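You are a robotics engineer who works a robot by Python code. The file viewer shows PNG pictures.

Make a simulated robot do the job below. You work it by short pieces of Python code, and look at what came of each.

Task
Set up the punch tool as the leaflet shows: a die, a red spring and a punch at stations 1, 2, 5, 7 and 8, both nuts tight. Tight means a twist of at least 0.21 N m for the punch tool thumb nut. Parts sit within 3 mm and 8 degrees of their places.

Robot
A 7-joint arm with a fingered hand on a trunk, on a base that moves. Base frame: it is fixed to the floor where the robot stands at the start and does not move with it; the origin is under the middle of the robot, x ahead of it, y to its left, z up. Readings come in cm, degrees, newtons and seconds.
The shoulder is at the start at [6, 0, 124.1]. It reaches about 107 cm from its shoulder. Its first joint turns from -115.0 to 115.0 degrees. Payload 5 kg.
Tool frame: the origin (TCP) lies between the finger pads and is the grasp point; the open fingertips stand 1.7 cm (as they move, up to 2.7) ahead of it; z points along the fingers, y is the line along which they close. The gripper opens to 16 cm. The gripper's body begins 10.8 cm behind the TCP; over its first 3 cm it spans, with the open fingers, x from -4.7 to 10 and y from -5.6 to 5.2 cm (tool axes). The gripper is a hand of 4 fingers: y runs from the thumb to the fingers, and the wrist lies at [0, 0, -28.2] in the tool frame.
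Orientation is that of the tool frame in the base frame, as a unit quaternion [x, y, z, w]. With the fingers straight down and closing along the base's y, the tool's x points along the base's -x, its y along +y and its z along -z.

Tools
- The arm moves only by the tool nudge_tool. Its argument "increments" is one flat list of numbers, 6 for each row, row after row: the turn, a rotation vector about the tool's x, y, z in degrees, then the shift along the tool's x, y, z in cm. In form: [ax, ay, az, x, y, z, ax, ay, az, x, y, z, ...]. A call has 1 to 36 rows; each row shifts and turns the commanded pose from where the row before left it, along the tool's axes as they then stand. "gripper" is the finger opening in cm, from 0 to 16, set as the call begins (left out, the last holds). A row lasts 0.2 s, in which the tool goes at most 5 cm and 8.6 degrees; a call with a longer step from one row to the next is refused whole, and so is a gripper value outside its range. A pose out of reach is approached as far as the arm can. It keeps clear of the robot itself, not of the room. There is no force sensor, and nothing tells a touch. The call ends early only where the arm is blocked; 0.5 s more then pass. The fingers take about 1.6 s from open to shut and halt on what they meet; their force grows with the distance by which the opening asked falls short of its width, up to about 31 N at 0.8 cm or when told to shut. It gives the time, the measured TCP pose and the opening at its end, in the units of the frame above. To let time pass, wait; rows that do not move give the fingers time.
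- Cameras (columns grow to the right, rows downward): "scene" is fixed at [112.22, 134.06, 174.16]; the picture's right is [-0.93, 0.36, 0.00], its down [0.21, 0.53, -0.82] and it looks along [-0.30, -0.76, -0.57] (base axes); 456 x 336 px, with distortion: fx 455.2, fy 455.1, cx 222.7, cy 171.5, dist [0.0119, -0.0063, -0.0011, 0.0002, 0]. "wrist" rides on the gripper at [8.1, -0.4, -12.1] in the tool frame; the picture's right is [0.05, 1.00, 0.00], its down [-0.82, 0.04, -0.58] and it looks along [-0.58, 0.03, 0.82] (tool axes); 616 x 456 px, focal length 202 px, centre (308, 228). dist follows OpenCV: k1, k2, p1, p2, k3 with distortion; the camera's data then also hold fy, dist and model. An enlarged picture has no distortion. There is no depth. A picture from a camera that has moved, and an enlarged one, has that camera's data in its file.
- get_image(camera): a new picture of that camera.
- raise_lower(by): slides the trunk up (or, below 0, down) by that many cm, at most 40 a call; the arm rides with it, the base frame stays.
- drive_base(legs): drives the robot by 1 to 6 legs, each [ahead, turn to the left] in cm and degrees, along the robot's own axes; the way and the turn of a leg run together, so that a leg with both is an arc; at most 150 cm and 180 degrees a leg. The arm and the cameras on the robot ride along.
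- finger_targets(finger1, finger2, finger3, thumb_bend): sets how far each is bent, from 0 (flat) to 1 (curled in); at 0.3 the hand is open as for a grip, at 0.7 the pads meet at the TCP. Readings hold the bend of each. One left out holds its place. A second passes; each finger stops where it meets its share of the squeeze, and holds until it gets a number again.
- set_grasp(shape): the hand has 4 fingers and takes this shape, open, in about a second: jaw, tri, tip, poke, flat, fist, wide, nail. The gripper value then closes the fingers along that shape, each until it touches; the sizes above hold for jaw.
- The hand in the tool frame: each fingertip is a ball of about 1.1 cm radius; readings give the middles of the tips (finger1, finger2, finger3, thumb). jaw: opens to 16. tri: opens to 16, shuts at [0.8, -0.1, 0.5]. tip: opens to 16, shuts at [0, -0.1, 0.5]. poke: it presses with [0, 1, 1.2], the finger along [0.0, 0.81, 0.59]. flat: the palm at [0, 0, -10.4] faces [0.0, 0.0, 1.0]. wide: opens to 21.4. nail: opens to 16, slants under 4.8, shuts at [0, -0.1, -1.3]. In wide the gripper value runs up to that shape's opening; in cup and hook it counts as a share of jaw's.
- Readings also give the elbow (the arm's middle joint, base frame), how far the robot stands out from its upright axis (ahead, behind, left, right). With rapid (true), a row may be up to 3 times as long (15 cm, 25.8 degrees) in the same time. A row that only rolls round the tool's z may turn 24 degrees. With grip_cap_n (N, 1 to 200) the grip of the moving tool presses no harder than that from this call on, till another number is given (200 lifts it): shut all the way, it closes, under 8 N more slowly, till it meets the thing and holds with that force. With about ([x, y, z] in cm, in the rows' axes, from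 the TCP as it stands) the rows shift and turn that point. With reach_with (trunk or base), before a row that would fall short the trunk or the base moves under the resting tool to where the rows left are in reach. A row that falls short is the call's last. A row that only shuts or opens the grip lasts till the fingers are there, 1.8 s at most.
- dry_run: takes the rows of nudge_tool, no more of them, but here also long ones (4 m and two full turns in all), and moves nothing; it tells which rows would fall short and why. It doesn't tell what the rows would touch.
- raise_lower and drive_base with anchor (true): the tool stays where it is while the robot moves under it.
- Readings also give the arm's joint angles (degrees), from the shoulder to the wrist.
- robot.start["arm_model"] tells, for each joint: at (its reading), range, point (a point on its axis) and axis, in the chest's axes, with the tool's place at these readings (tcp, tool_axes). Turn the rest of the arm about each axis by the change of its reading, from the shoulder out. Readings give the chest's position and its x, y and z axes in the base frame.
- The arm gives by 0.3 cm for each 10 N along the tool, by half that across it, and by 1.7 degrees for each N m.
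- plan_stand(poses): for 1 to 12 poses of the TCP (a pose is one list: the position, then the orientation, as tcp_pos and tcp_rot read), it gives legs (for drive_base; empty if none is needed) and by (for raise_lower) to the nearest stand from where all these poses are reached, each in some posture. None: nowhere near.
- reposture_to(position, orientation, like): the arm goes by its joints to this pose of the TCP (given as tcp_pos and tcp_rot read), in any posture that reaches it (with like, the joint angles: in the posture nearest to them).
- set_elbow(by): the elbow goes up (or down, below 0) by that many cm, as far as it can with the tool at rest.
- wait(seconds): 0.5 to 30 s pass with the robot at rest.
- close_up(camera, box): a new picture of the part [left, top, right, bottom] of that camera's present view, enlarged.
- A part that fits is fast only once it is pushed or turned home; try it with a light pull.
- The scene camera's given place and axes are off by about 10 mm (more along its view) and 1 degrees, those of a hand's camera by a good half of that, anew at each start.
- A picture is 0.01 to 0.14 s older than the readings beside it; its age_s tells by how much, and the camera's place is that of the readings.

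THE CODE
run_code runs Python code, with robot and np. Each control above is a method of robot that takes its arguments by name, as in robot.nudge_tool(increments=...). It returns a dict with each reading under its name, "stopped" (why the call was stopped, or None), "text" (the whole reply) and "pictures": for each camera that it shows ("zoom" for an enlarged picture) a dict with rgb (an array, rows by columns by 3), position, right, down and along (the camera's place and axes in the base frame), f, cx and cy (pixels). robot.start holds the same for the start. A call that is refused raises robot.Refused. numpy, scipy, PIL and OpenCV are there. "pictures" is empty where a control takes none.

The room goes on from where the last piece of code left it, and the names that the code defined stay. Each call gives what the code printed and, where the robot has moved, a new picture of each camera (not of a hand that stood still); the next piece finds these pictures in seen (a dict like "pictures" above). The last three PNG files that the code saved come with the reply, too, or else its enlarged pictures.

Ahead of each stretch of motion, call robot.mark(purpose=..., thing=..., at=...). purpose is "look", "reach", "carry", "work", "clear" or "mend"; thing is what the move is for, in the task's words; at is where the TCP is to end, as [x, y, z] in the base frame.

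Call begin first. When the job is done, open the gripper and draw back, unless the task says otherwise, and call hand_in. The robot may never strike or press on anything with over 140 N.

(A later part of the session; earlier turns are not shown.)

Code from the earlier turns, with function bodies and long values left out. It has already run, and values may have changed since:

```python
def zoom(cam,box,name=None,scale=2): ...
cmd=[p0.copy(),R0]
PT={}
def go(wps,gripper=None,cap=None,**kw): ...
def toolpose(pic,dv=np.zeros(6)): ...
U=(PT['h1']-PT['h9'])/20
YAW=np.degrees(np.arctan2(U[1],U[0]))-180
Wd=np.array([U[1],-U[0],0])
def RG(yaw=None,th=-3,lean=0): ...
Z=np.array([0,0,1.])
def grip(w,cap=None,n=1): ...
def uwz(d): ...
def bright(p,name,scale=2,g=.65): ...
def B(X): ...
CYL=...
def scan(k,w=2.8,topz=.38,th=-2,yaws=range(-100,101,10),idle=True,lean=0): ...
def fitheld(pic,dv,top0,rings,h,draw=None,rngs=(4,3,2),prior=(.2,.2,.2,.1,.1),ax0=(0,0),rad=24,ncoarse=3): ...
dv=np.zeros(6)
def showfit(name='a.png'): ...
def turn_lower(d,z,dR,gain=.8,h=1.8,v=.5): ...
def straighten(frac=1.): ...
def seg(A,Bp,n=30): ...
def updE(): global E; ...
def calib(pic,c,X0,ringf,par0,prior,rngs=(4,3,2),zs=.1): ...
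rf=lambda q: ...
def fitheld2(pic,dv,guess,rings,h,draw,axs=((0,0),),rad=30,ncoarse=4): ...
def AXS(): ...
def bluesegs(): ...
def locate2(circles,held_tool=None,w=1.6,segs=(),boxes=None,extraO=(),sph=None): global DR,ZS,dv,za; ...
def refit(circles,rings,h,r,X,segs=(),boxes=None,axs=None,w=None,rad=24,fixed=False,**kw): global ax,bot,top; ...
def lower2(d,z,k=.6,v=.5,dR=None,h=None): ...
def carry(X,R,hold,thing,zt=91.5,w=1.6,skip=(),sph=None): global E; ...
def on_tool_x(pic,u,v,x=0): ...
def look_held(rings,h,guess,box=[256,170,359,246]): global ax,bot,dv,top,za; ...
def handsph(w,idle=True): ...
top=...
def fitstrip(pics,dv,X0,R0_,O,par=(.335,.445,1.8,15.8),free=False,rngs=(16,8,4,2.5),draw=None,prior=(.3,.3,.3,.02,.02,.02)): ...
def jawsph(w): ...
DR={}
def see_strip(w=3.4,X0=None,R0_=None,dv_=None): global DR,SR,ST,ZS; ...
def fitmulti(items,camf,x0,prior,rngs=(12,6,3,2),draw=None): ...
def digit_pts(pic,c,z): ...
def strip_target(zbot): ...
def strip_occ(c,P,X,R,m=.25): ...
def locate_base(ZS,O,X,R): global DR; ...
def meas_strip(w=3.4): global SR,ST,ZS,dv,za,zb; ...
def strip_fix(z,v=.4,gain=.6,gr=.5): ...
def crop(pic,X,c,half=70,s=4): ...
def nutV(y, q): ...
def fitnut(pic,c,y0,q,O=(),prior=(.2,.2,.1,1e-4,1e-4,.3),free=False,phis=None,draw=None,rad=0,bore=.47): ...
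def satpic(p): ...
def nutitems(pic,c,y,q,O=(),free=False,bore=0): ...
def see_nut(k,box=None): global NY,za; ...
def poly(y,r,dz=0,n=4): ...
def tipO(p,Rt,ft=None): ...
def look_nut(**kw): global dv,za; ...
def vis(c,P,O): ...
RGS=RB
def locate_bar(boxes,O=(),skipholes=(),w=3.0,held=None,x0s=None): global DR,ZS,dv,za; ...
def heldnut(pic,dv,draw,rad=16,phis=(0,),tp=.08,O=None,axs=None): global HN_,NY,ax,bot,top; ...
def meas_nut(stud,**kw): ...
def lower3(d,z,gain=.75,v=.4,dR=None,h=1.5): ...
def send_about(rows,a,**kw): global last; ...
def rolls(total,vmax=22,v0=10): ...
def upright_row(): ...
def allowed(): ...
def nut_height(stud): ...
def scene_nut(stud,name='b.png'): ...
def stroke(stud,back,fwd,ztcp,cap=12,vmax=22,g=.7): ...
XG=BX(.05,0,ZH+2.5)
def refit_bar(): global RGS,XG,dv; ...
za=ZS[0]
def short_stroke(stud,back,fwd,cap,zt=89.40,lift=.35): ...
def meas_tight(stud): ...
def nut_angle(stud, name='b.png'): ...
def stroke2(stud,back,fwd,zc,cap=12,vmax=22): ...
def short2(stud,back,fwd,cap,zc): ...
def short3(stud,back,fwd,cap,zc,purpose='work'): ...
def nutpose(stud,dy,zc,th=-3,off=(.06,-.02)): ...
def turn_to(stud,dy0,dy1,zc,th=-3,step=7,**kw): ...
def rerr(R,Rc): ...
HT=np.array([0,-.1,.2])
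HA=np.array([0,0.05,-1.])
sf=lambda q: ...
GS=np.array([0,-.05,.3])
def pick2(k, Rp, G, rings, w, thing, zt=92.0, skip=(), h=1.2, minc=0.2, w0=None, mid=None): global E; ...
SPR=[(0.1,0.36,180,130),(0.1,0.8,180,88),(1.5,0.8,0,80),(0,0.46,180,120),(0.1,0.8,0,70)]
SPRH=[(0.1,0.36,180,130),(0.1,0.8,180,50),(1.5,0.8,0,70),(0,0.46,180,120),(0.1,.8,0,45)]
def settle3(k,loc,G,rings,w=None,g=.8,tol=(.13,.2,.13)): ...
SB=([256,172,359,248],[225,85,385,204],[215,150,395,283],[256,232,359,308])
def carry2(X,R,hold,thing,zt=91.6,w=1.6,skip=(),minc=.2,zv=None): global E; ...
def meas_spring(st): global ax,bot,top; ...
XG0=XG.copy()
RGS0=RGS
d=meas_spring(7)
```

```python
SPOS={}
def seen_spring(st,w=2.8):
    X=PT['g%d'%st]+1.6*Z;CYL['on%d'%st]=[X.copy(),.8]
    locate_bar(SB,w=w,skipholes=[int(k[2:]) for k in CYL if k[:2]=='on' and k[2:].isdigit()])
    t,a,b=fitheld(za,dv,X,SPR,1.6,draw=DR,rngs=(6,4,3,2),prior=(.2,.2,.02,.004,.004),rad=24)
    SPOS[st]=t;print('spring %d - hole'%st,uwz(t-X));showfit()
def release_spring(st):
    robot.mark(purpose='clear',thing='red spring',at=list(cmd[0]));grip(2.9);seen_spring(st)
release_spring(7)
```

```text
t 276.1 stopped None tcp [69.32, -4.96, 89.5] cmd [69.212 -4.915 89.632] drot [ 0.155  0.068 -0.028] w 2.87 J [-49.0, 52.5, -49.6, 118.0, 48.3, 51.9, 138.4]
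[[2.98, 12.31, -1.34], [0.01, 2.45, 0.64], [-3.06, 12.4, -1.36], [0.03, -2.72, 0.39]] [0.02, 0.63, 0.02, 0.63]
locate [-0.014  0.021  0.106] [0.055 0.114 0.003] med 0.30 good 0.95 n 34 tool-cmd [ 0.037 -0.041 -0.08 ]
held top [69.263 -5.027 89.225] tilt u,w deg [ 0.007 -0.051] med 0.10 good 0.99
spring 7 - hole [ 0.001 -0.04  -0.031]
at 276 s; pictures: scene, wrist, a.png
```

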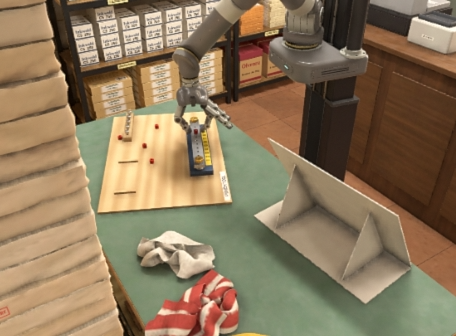

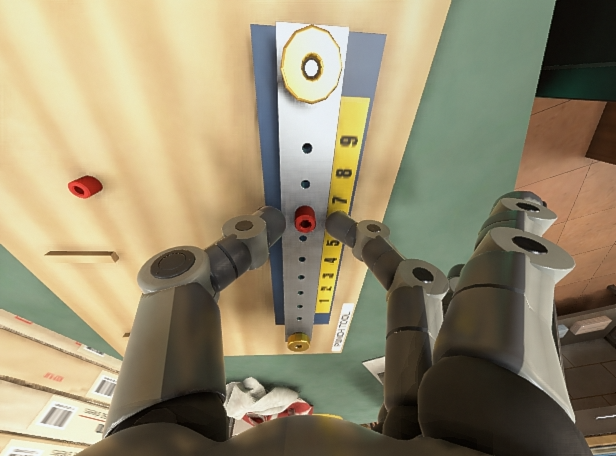

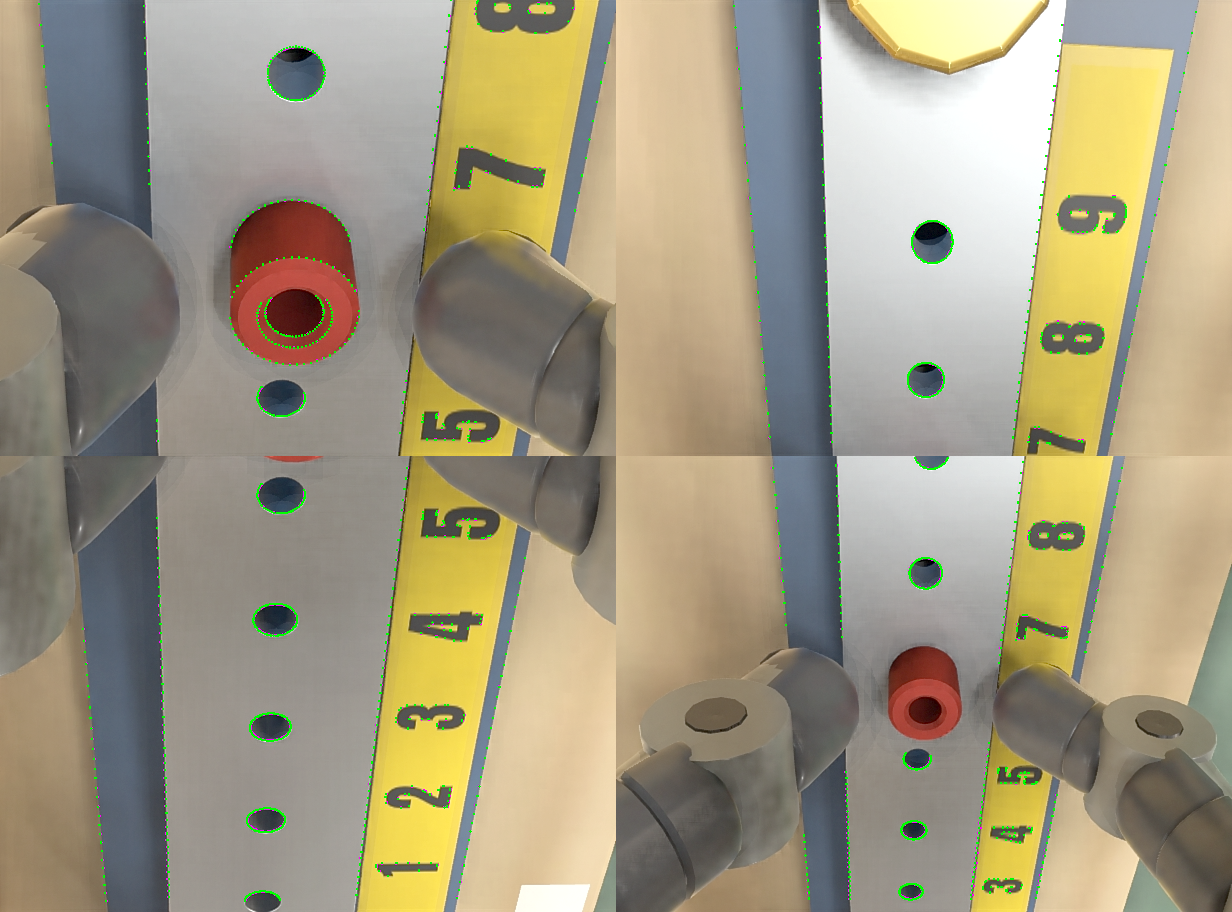

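```python
scan('sp2',2.8,.3,-2,range(-175,-139,5))
loc=pick2('sp2',RG(YAW-160,-2),GS,SPR,2.9,'red spring',zt=92.5)
loc=settle3('sp2',loc,GS,SPR)
```

```text
sp2 -175:0.1blue -170:0.8blue -165:1.7blue -160:2.6blue -155:3.4blue -150:4.2p4 -145:4.4p4 -140:4.7p4
path clearance (0.77, 'on7', 0) every row is in reach
t 278.4 stopped None tcp [79.98, -22.15, 85.92] cmd [ 79.889 -22.299  86.102] drot [-0.104 -0.093  0.071] w 2.88 J [-20.3, 62.8, -43.1, 94.1, 38.6, 56.6, 112.1]
["joints allow a turn about the tool's z of: [80.0, -350.0]"]
sp2 seen-known [0.001 0.073 0.133] in tool [ 0.216 -0.114  1.38 ] med 0.12 good 0.82 tool-cmd [ 0.109  0.066 -0.025]
t 279.3 stopped None tcp [80.1, -22.53, 84.74] cmd [ 79.917 -22.47   85.02 ] drot [0.05  0.076 0.074] w 2.89 J [-19.6, 63.9, -42.5, 93.6, 39.7, 55.6, 111.8]
sp2 seen-known [-0.044  0.004  0.026] in tool [-0.039  0.002  0.331] med 0.12 good 0.85 tool-cmd [ 0.1   -0.037 -0.103]
at 279 s; pictures: scene, wrist, a.png
```

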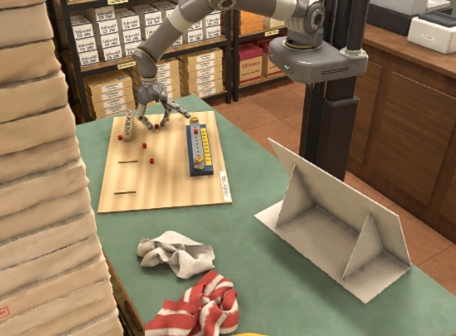

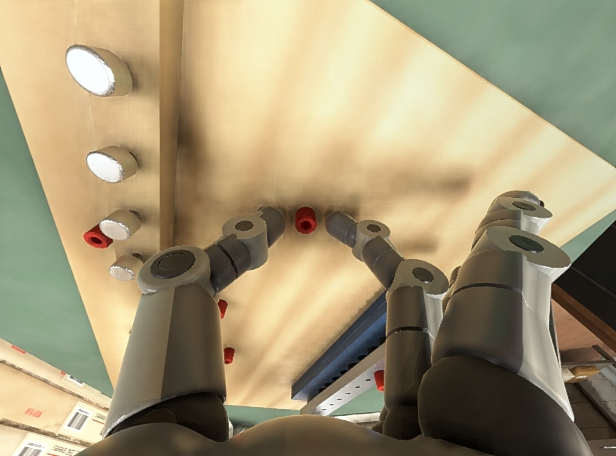

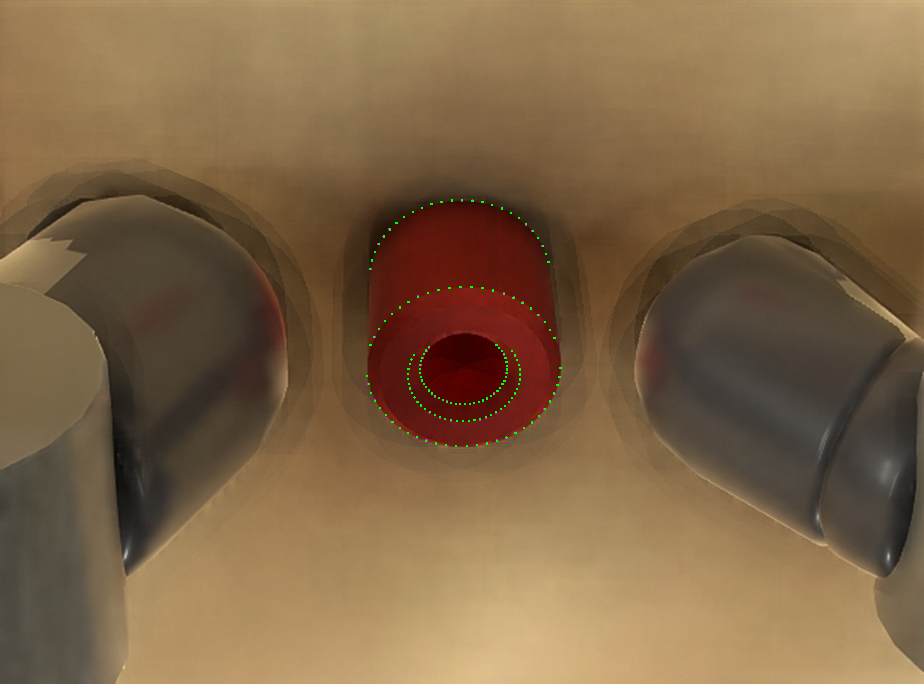

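```python
grip(0,6);g=look_held(SPRH,1.6,loc);assert abs(g[2]-.3)<.25 and abs(g[0])<.2
CYL.pop('sp2')
carry2(PT['g8']+.6*Z,RG(YAW-180,-2.5),HT-1.6*HA,'red spring',zt=92);d=meas_spring(8)
```

```text
t 280.8 stopped None tcp [80.09, -22.49, 84.74] cmd [ 79.917 -22.47   85.02 ] drot [ 0.056 -0.085 -0.014] w 1.13 J [-19.6, 63.9, -42.4, 93.7, 39.8, 55.5, 111.7]
[[2.96, 11.02, -0.3], [-0.08, 1.45, 0.55], [-3.04, 11.45, -0.67], [0.0, -2.03, 0.41]] [0.13, 0.68, 0.11, 0.66]
held top [ 80.256 -22.412  84.662] tilt u,w deg [1.038 2.595] med 0.10 good 0.64
in tool [-0.034 -0.263  0.24 ]
path clearance (0.7, 'bar', 9) every row is in reach
t 283.2 stopped None tcp [68.33, -7.13, 89.92] cmd [68.409 -7.31  90.145] drot [ 0.07   0.162 -0.278] w 1.1 J [-46.7, 50.7, -49.2, 120.1, 48.1, 50.1, 135.8]
["joints allow a turn about the tool's z of: [60.0, -360.0]"]
locate [-0.209  0.052  0.082] [0.002 0.11  0.03 ] med 0.32 good 0.96 n 29 tool-cmd [-0.052  0.178 -0.147]
held top [68.531 -7.148 89.761] tilt u,w deg [0.108 0.936] med 0.11 good 0.96
foot - hole [ 0.26  -0.22   0.505] in tool [-0.029 -0.182  0.229]
at 283 s; pictures: scene, wrist, a.png
```

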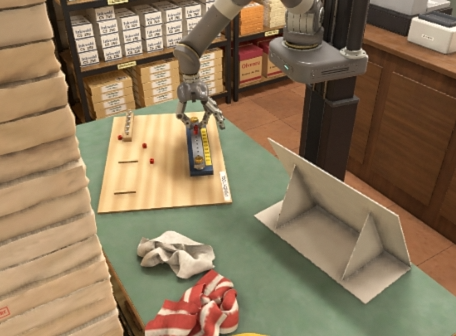

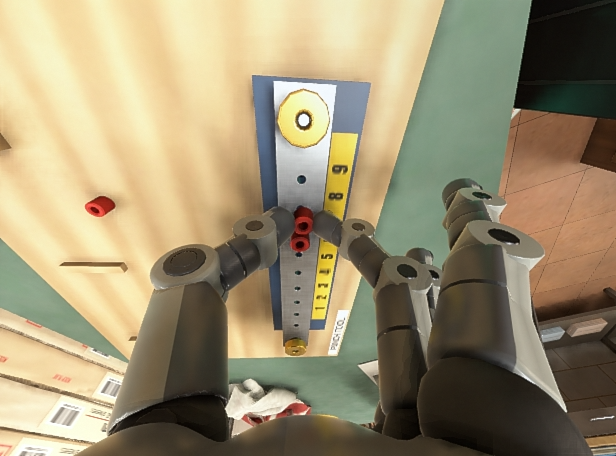

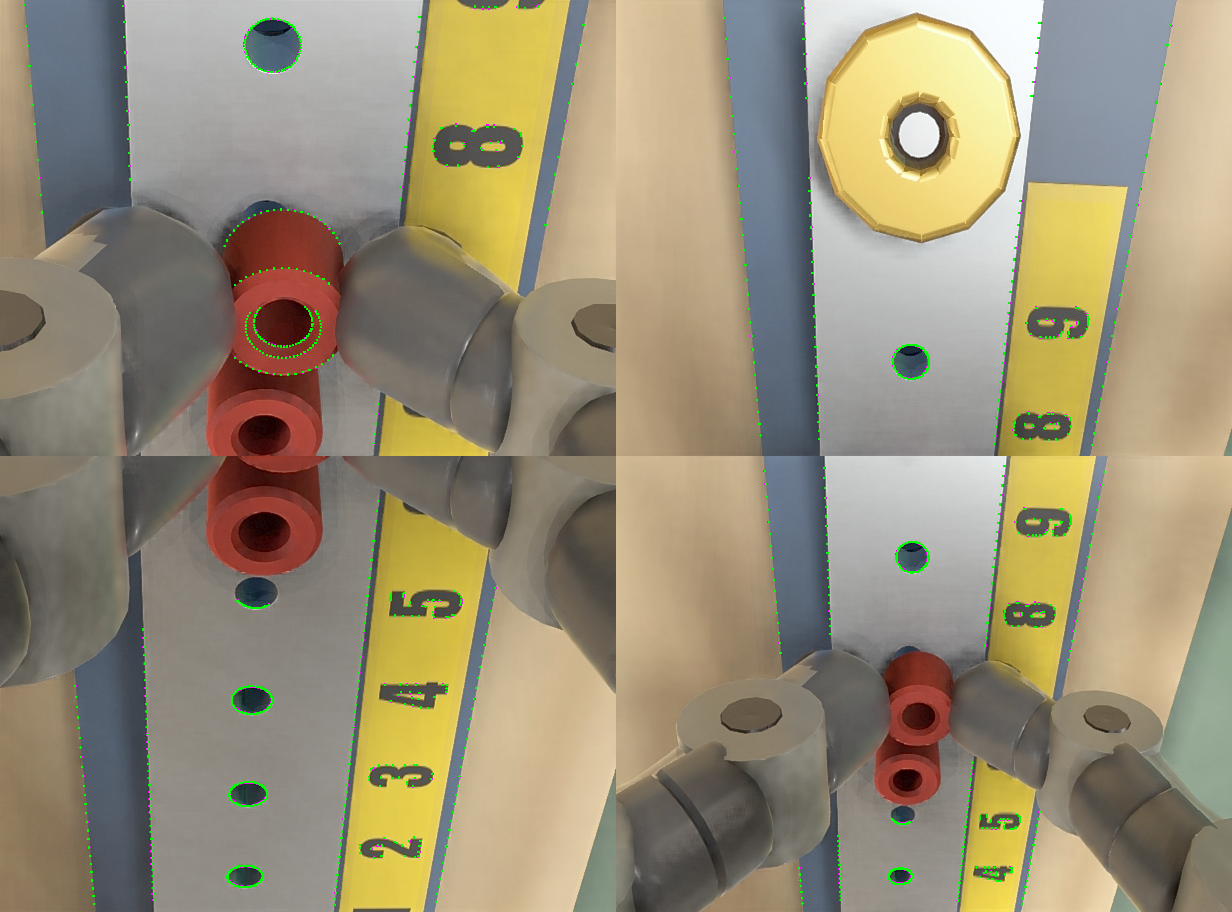

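```python
EM=np.array([.05,-.07,-.07])
def lower4(d,z,dR=None,h=1.6,k=.5,v=.4):
    p,Rt=toolpose(za,dv);En=p-cmd[0];adj=k*(En-EM)
    dd=np.array(d)-adj;return lower3(dd,z,gain=1.,v=v,dR=dR,h=h)
lower4(d,.06,dR=straighten(.5));d=meas_spring(8)
```

```text
t 283.9 stopped None tcp [68.33, -7.44, 89.61] cmd [68.488 -7.492 89.66 ] drot [-0.007  0.082 -0.279] w 1.1 J [-46.1, 51.0, -48.7, 120.3, 49.5, 49.1, 134.9]
locate [-0.138  0.06   0.046] [ 0.016  0.091 -0.101] med 0.33 good 0.92 n 28 tool-cmd [-0.053  0.064 -0.126]
held top [68.612 -7.441 89.294] tilt u,w deg [0.052 0.456] med 0.09 good 0.98
foot - hole [ 0.    -0.052  0.037] in tool [-0.033 -0.182  0.234]
at 284 s; pictures: scene, wrist, a.png
```

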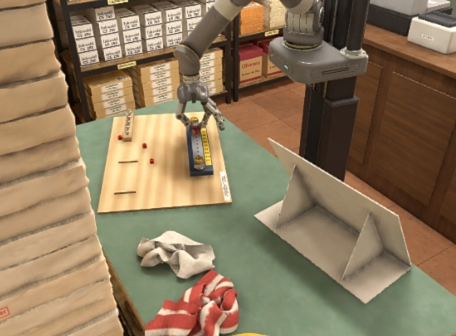

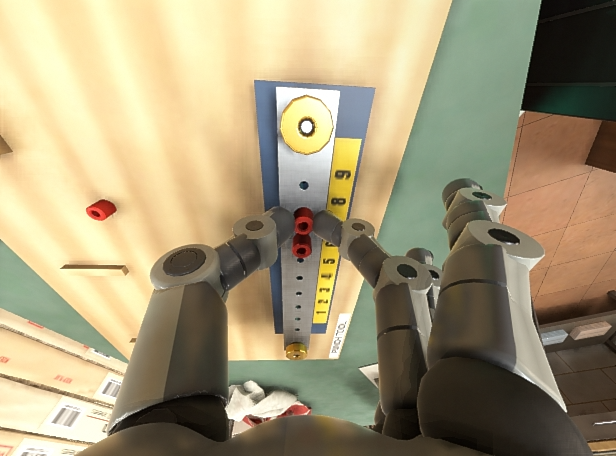

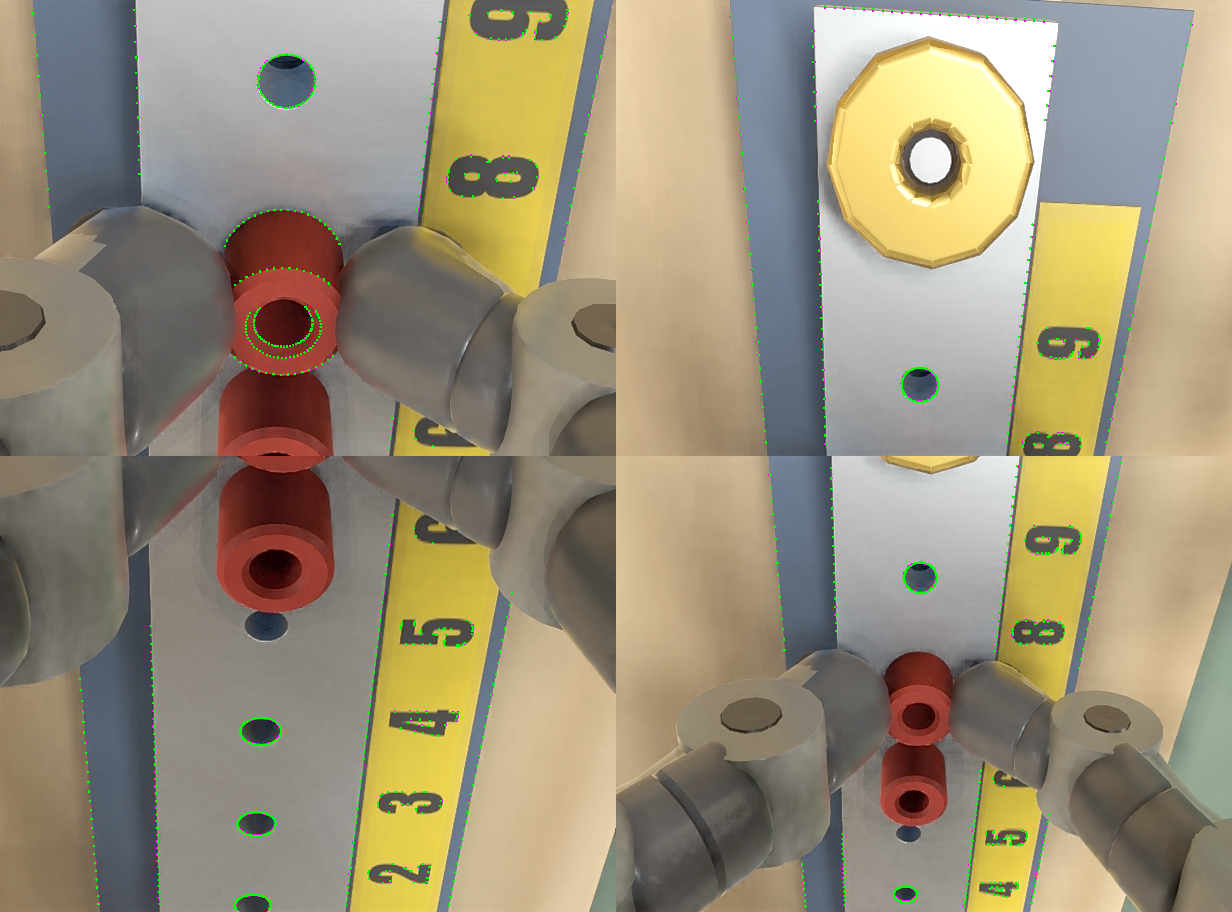

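```python
go([(cmd[0]+.025*Wd-.06*Z,cmd[1])],v=.3,vstart=.3,vend=.3);d=meas_spring(8)
if np.hypot(*d[:2])<.08: release_spring(8)
```

```text
t 284.3 stopped None tcp [68.61, -7.55, 89.5] cmd [68.512 -7.498 89.6  ] drot [-0.007  0.082 -0.279] w 1.1 J [-46.0, 51.1, -48.7, 120.1, 49.4, 49.1, 134.9]
locate [-0.229  0.031  0.038] [ 0.054  0.045 -0.121] med 0.31 good 0.92 n 28 tool-cmd [-0.     0.01  -0.089]
held top [68.689 -7.499 89.268] tilt u,w deg [0.072 0.463] med 0.09 good 0.99
foot - hole [-0.037  0.037  0.012] in tool [-0.035 -0.182  0.237]
t 285.8 stopped None tcp [68.61, -7.56, 89.5] cmd [68.512 -7.498 89.6  ] drot [-0.007  0.082 -0.279] w 2.89 J [-46.0, 51.1, -48.7, 120.1, 49.4, 49.1, 134.9]
[[3.03, 12.02, -1.13], [0.03, 2.46, 0.58], [-2.97, 12.27, -1.47], [-0.04, -2.79, 0.39]] [0.04, 0.63, 0.03, 0.63]
locate [-0.232  0.062  0.035] [ 0.084  0.028 -0.132] med 0.31 good 0.92 n 28 tool-cmd [ 0.025 -0.008 -0.101]
held top [68.709 -7.517 89.219] tilt u,w deg [ 0.007 -0.018] med 0.10 good 0.99
spring 8 - hole [-0.047  0.073 -0.038]
at 286 s; pictures: scene, wrist, a.png
```

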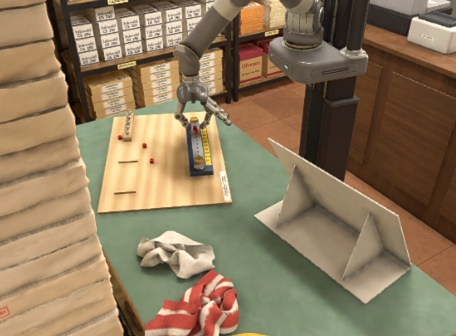

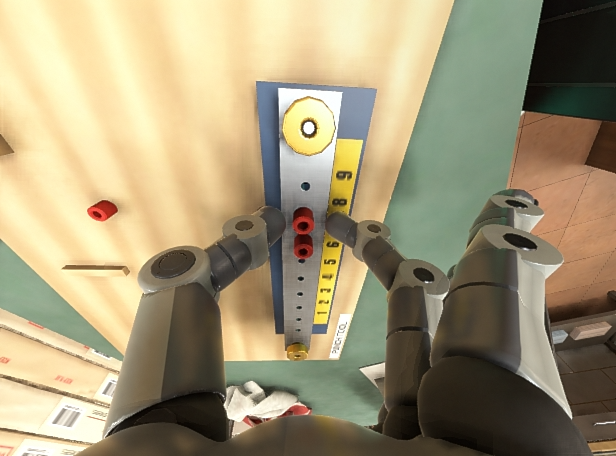

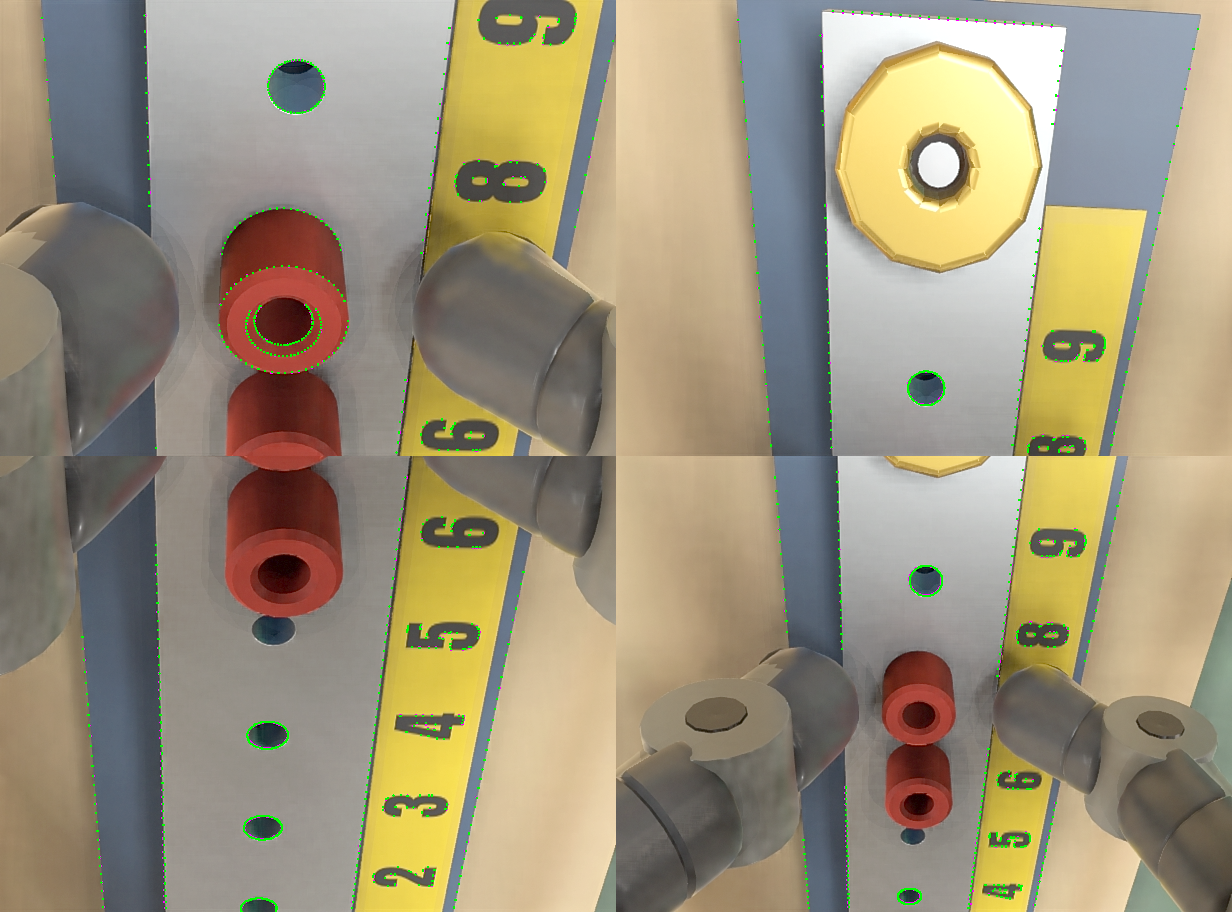

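```python
scan('sp4',2.9,.3,-2,range(-135,-80,5))
loc=pick2('sp4',RG(YAW-108,-2),GS,SPR,2.9,'red spring',zt=92.5)
loc=settle3('sp4',loc,GS,SPR)
```

```text
sp4 -135:4.1blue -130:4.6blk2 -125:4.5blk2 -120:4.3blk2 -115:4.2blk2 -110:4.1blk2 -105:3.5rack -100:2.6rack -95:1.8rack -90:0.9rack -85:0.1rack
path clearance (0.77, 'on8', 0) every row is in reach
t 288.9 stopped None tcp [87.69, -10.05, 85.89] cmd [ 87.846 -10.014  86.132] drot [-0.031  0.005 -0.101] w 2.9 J [-22.9, 64.0, -32.6, 79.9, 22.9, 56.5, 85.6]
["joints allow a turn about the tool's z of: [120.0, -310.0]"]
sp4 seen-known [-0.131 -0.079  0.088] in tool [ 0.076 -0.227  1.318] med 0.11 good 0.98 tool-cmd [-0.197 -0.254 -0.159]
t 289.5 stopped None tcp [87.95, -10.13, 84.8] cmd [87.955 -9.958 85.11 ] drot [ 0.002  0.115 -0.099] w 2.9 J [-22.6, 65.2, -32.3, 79.0, 23.3, 56.0, 85.9]
sp4 seen-known [-0.119  0.097 -0.033] in tool [-0.04  -0.078  0.363] med 0.09 good 0.99 tool-cmd [ 0.024 -0.309 -0.218]
at 290 s; pictures: scene, wrist, a.png
```

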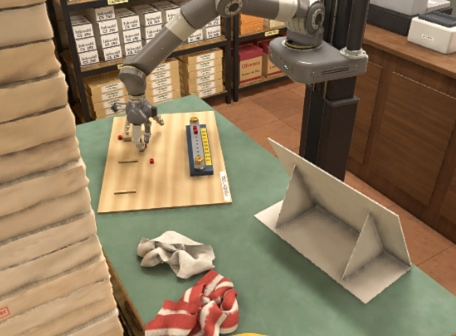

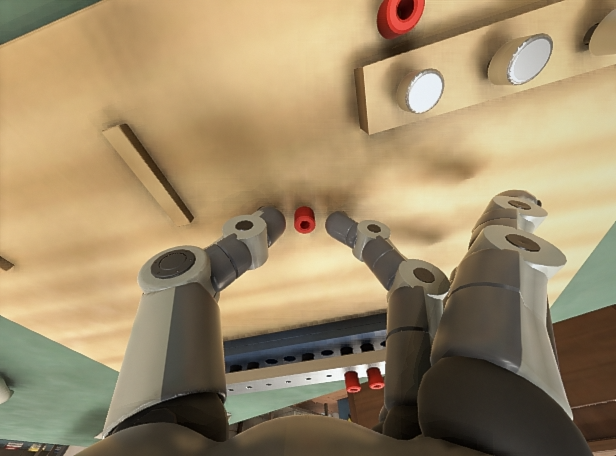

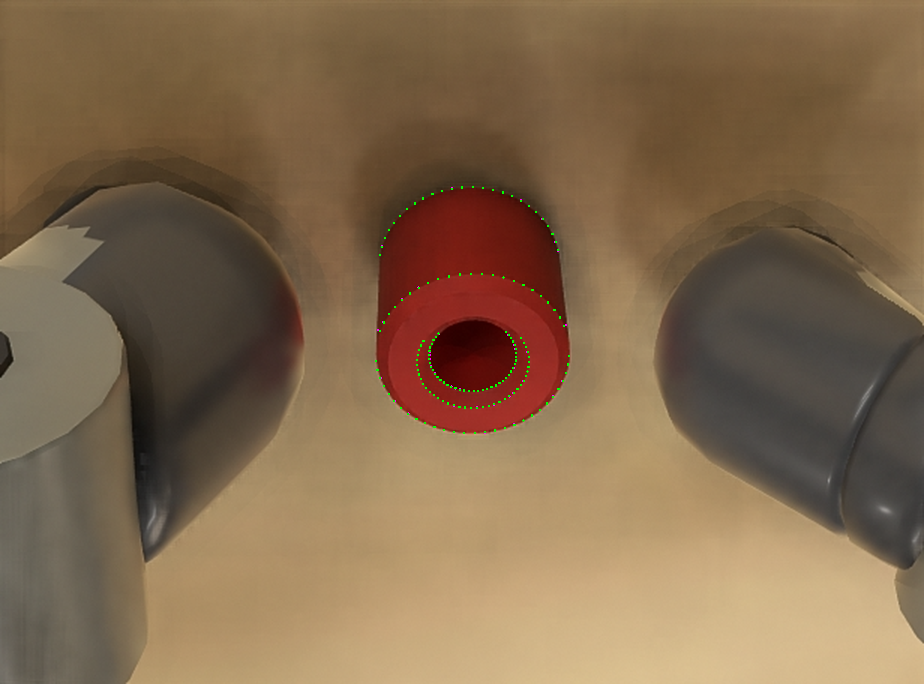

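```python
RK=[zoom('wrist',[345,0,485,104]),zoom('wrist',[345,40,485,144]),zoom('wrist',[460,10,600,114])];RKcmd=(cmd[0].copy(),cmd[1]);zsp4=za
bright({'rgb':np.hstack([RK[0]['rgb'],RK[2]['rgb']])},'b.png',1,.8)
grip(0,6);g=look_held(SPRH,1.6,loc);assert abs(g[2]-.3)<.25 and abs(g[0])<.2
CYL.pop('sp4')
carry2(PT['g5']+.6*Z,RG(YAW-5,-2),HT-1.6*HA,'red spring',zt=92);d=meas_spring(5)
```

```text
t 291.1 stopped None tcp [87.94, -10.12, 84.81] cmd [87.955 -9.958 85.11 ] drot [ 0.002  0.115 -0.099] w 1.24 J [-22.6, 65.2, -32.3, 79.1, 23.4, 56.0, 85.9]
[[3.0, 10.71, -0.12], [-0.01, 1.71, 0.59], [-3.0, 11.43, -0.58], [0.02, -1.88, 0.34]] [0.15, 0.67, 0.11, 0.67]
held top [ 87.922 -10.301  84.621] tilt u,w deg [-2.963 -1.292] med 0.09 good 0.97
in tool [-0.023  0.052  0.271]
path clearance (0.75, 'bar', 17) every row is in reach
t 295.4 stopped None tcp [70.6, -0.23, 89.95] cmd [70.588 -0.138 90.192] drot [ 0.067 -0.235 -0.038] w 1.23 J [-21.1, 38.1, -7.9, 117.8, 2.5, 26.8, 18.2]
["joints allow a turn about the tool's z of: [220.0, -240.0]"]
locate [0.117 0.195 0.052] [ 0.085  0.043 -0.001] med 0.26 good 0.95 n 25 tool-cmd [-0.003 -0.135 -0.255]
held top [70.662 -0.322 89.637] tilt u,w deg [-0.498  3.552] med 0.11 good 0.93
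foot - hole [-0.078 -0.014  0.384] in tool [-0.019  0.081  0.303]
at 295 s; pictures: scene, wrist, b.png, a.png
```

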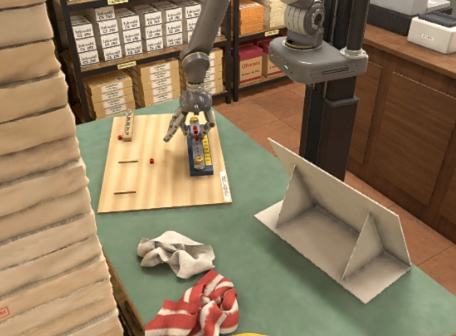

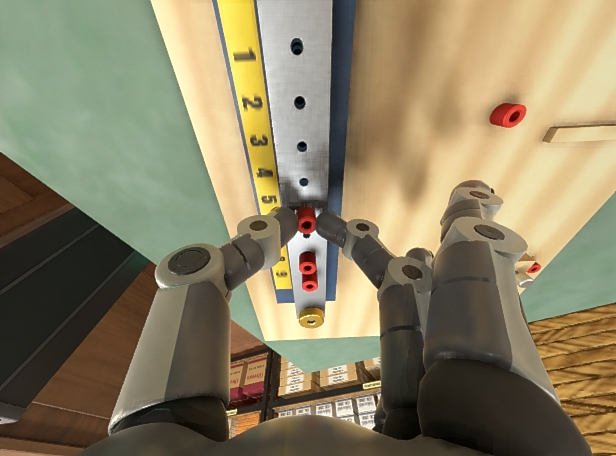

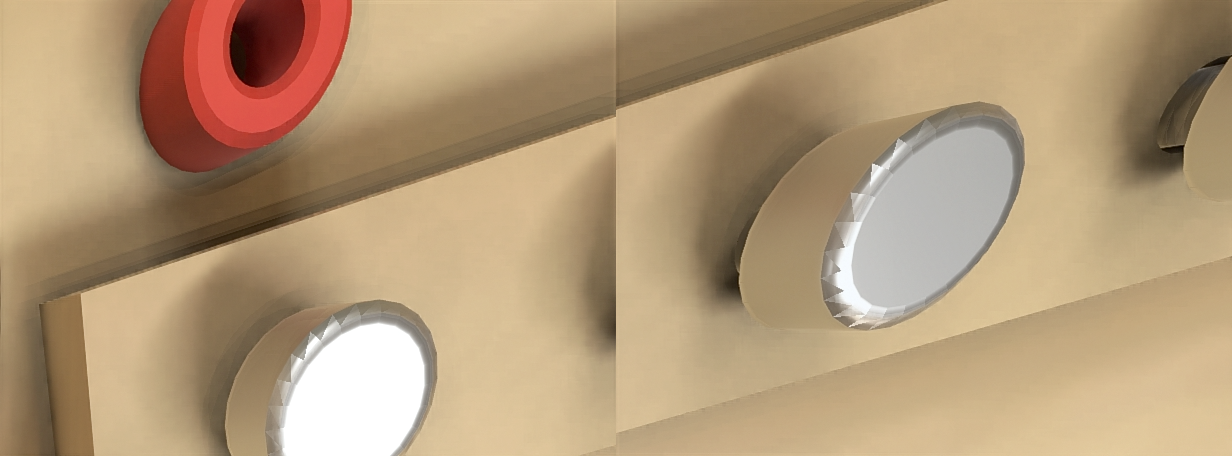

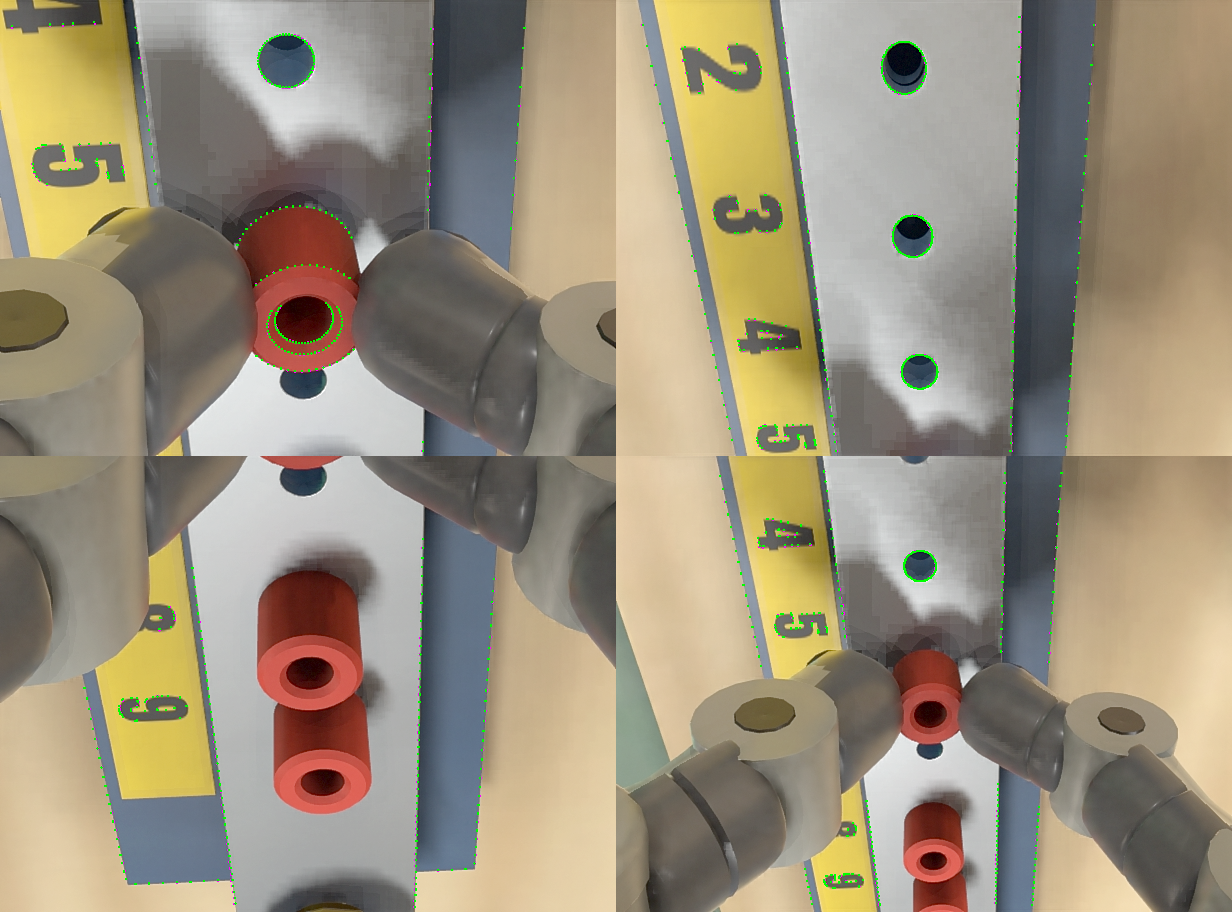

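```python
EM=np.array([.03,-.08,-.13])
lower4(d,.0,dR=straighten(.75));d=meas_spring(5)
```

```text
t 296.2 stopped None tcp [70.56, -0.29, 89.52] cmd [70.523 -0.059 89.744] drot [ 0.115 -0.12  -0.102] w 1.22 J [-23.3, 38.0, -9.2, 119.7, 3.2, 22.3, 21.0]
locate [ 0.1   -0.151  0.089] [ 0.048 -0.102 -0.077] med 0.26 good 0.95 n 29 tool-cmd [-0.001 -0.268 -0.22 ]
held top [70.607 -0.386 89.218] tilt u,w deg [-0.195  0.442] med 0.10 good 0.92
foot - hole [-0.163  0.036 -0.038] in tool [-0.025  0.075  0.313]
at 296 s; pictures: scene, wrist, a.png
```

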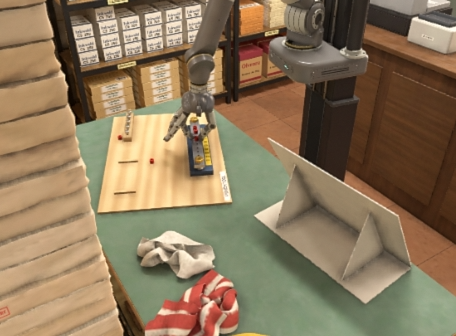

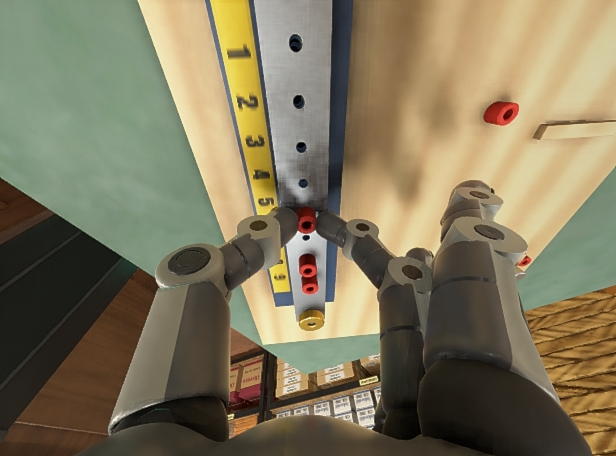

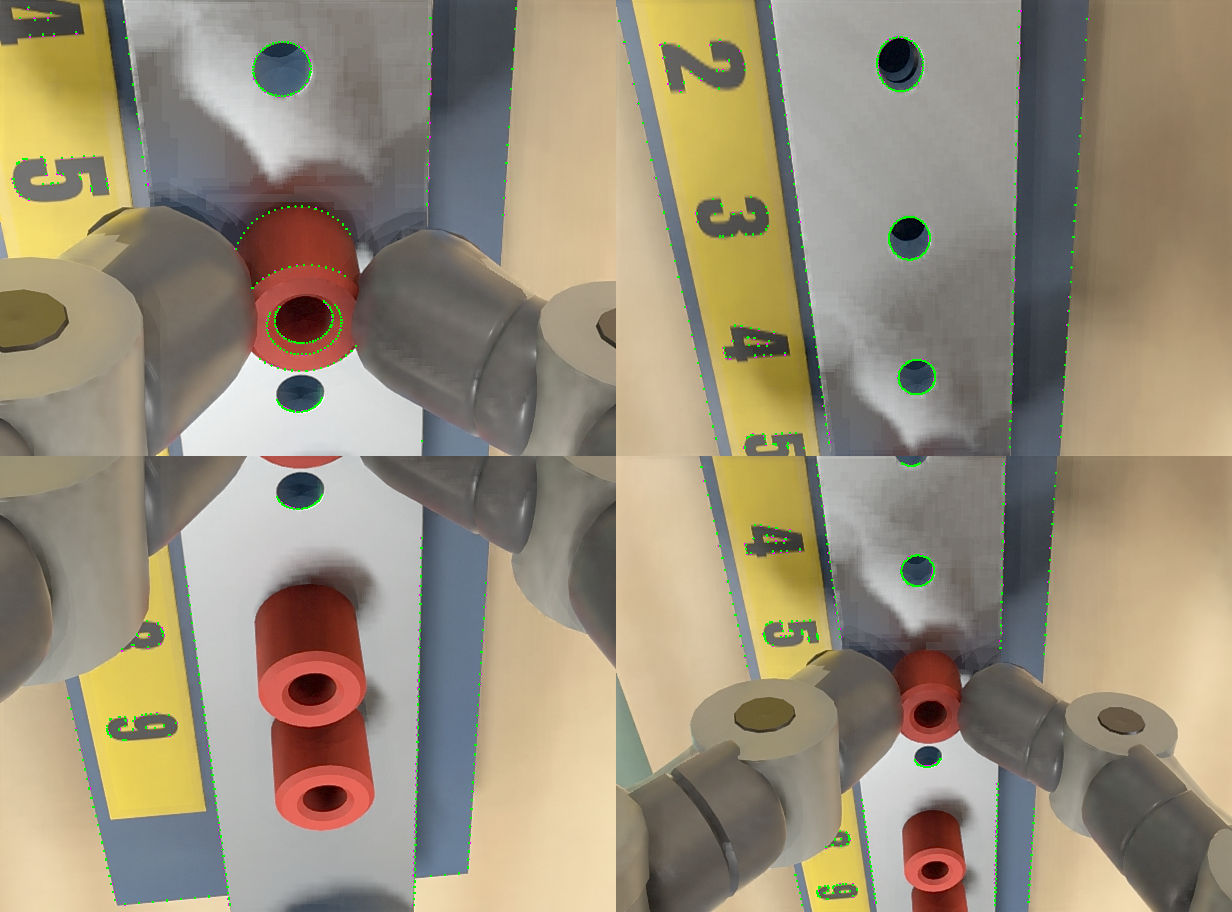

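```python
go([(cmd[0]+.085*U-.01*Wd+.03*Z,cmd[1])],v=.3,vstart=.3,vend=.3);d=meas_spring(5)
if np.hypot(*d[:2])<.07 and d[2]<.04: release_spring(5)
```

```text
t 296.9 stopped None tcp [70.59, -0.06, 89.7] cmd [70.535  0.026 89.774] drot [ 0.05  -0.027 -0.098] w 1.22 J [-23.6, 37.9, -9.4, 119.7, 3.1, 22.5, 21.2]
locate [-0.041 -0.125  0.074] [-0.085 -0.042  0.005] med 0.25 good 0.94 n 29 tool-cmd [ 0.005 -0.189 -0.164]
held top [70.625 -0.223 89.303] tilt u,w deg [-0.15   0.303] med 0.10 good 0.91
foot - hole [-0.002  0.015  0.047] in tool [-0.027  0.075  0.314]
at 297 s; pictures: scene, wrist, a.png
```

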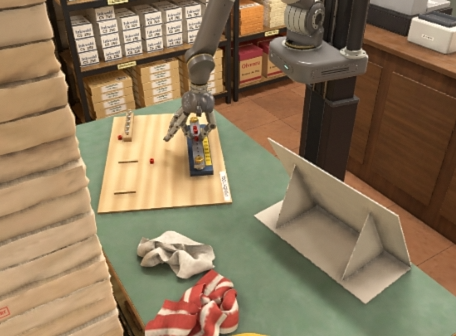

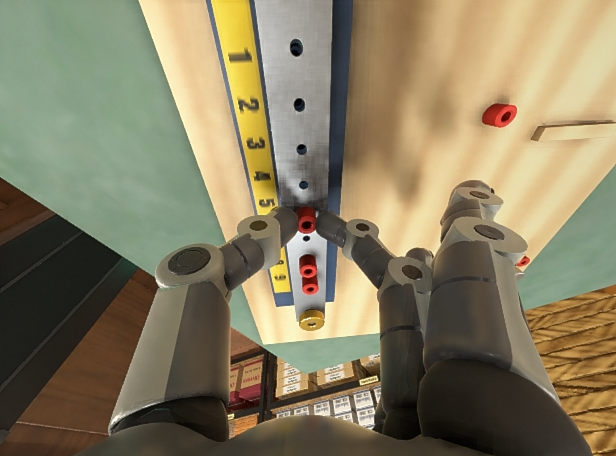

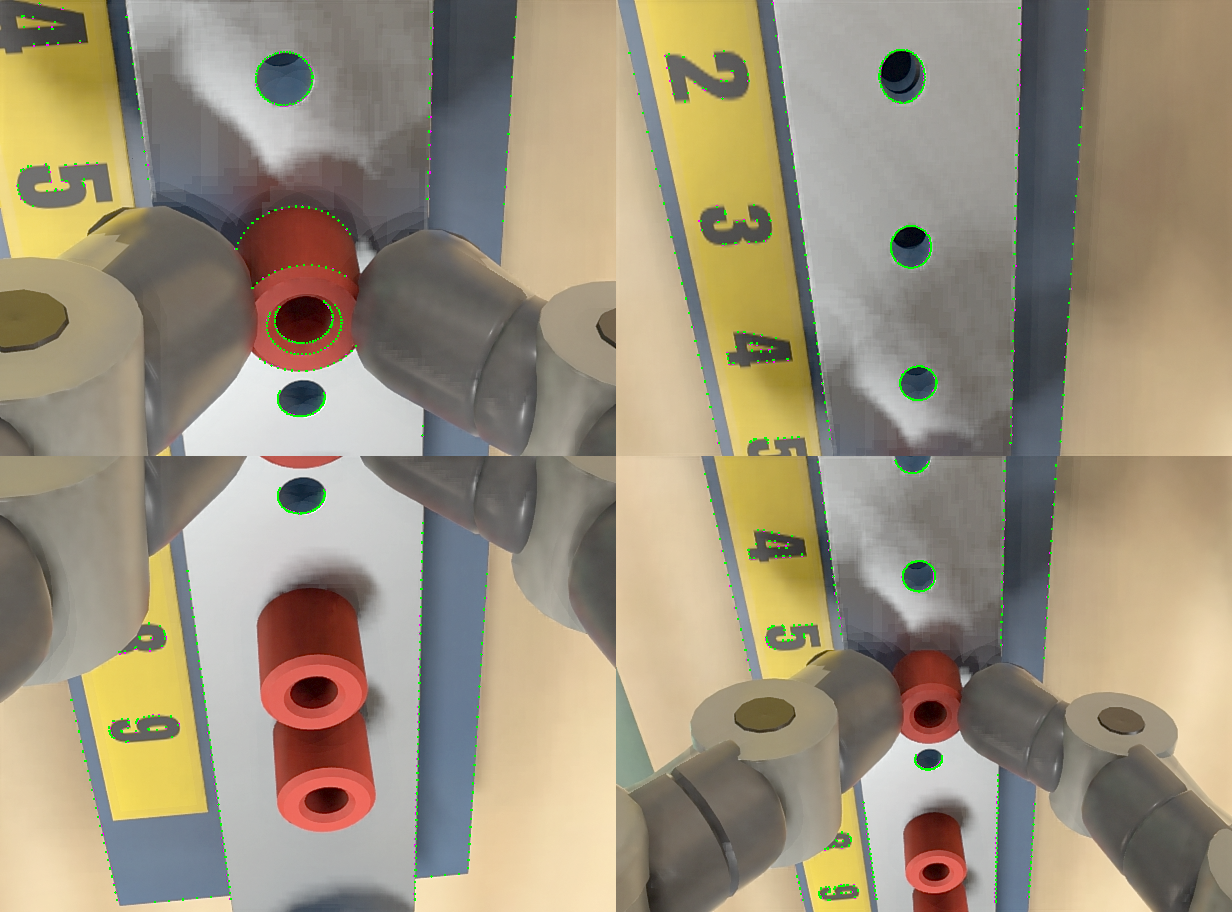

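```python
go([(cmd[0]-.04*Z,cmd[1])],v=.3,vstart=.3,vend=.3);d=meas_spring(5)
if np.hypot(*d[:2])<.09: release_spring(5)
scan('sp5',2.9,.3,-2,range(20,91,10))
```

```text
t 297.2 stopped None tcp [70.6, -0.07, 89.71] cmd [70.535  0.026 89.734] drot [ 0.05  -0.027 -0.098] w 1.22 J [-23.6, 37.9, -9.4, 119.6, 3.1, 22.5, 21.2]
locate [-0.045 -0.134  0.079] [-0.078 -0.016  0.026] med 0.24 good 0.94 n 29 tool-cmd [ 0.024 -0.173 -0.093]
held top [70.645 -0.206 89.337] tilt u,w deg [-0.189  0.336] med 0.10 good 0.92
foot - hole [0.021 0.029 0.08 ] in tool [-0.025  0.075  0.311]
t 298.7 stopped None tcp [70.59, -0.07, 89.7] cmd [70.535  0.026 89.734] drot [ 0.05  -0.027 -0.098] w 2.72 J [-23.6, 37.9, -9.4, 119.7, 3.1, 22.5, 21.2]
[[3.03, 12.05, -1.04], [0.02, 2.42, 0.73], [-2.98, 12.1, -1.15], [0.03, -2.73, 0.38]] [0.04, 0.63, 0.04, 0.63]
locate [-0.043 -0.138  0.071] [-0.074 -0.023  0.027] med 0.24 good 0.95 n 29 tool-cmd [ 0.019 -0.179 -0.092]
held top [70.619 -0.191 89.223] tilt u,w deg [-0.042 -0.015] med 0.13 good 0.97
spring 5 - hole [ 0.023  0.009 -0.034]
sp5 20:0.7blk2 30:2.2blk2 40:2.7blk2 50:3.2blk2 60:3.5blk1 70:4.0blk2 80:3.8blk2 90:3.3blk2
at 299 s; pictures: scene, wrist, a.png
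```

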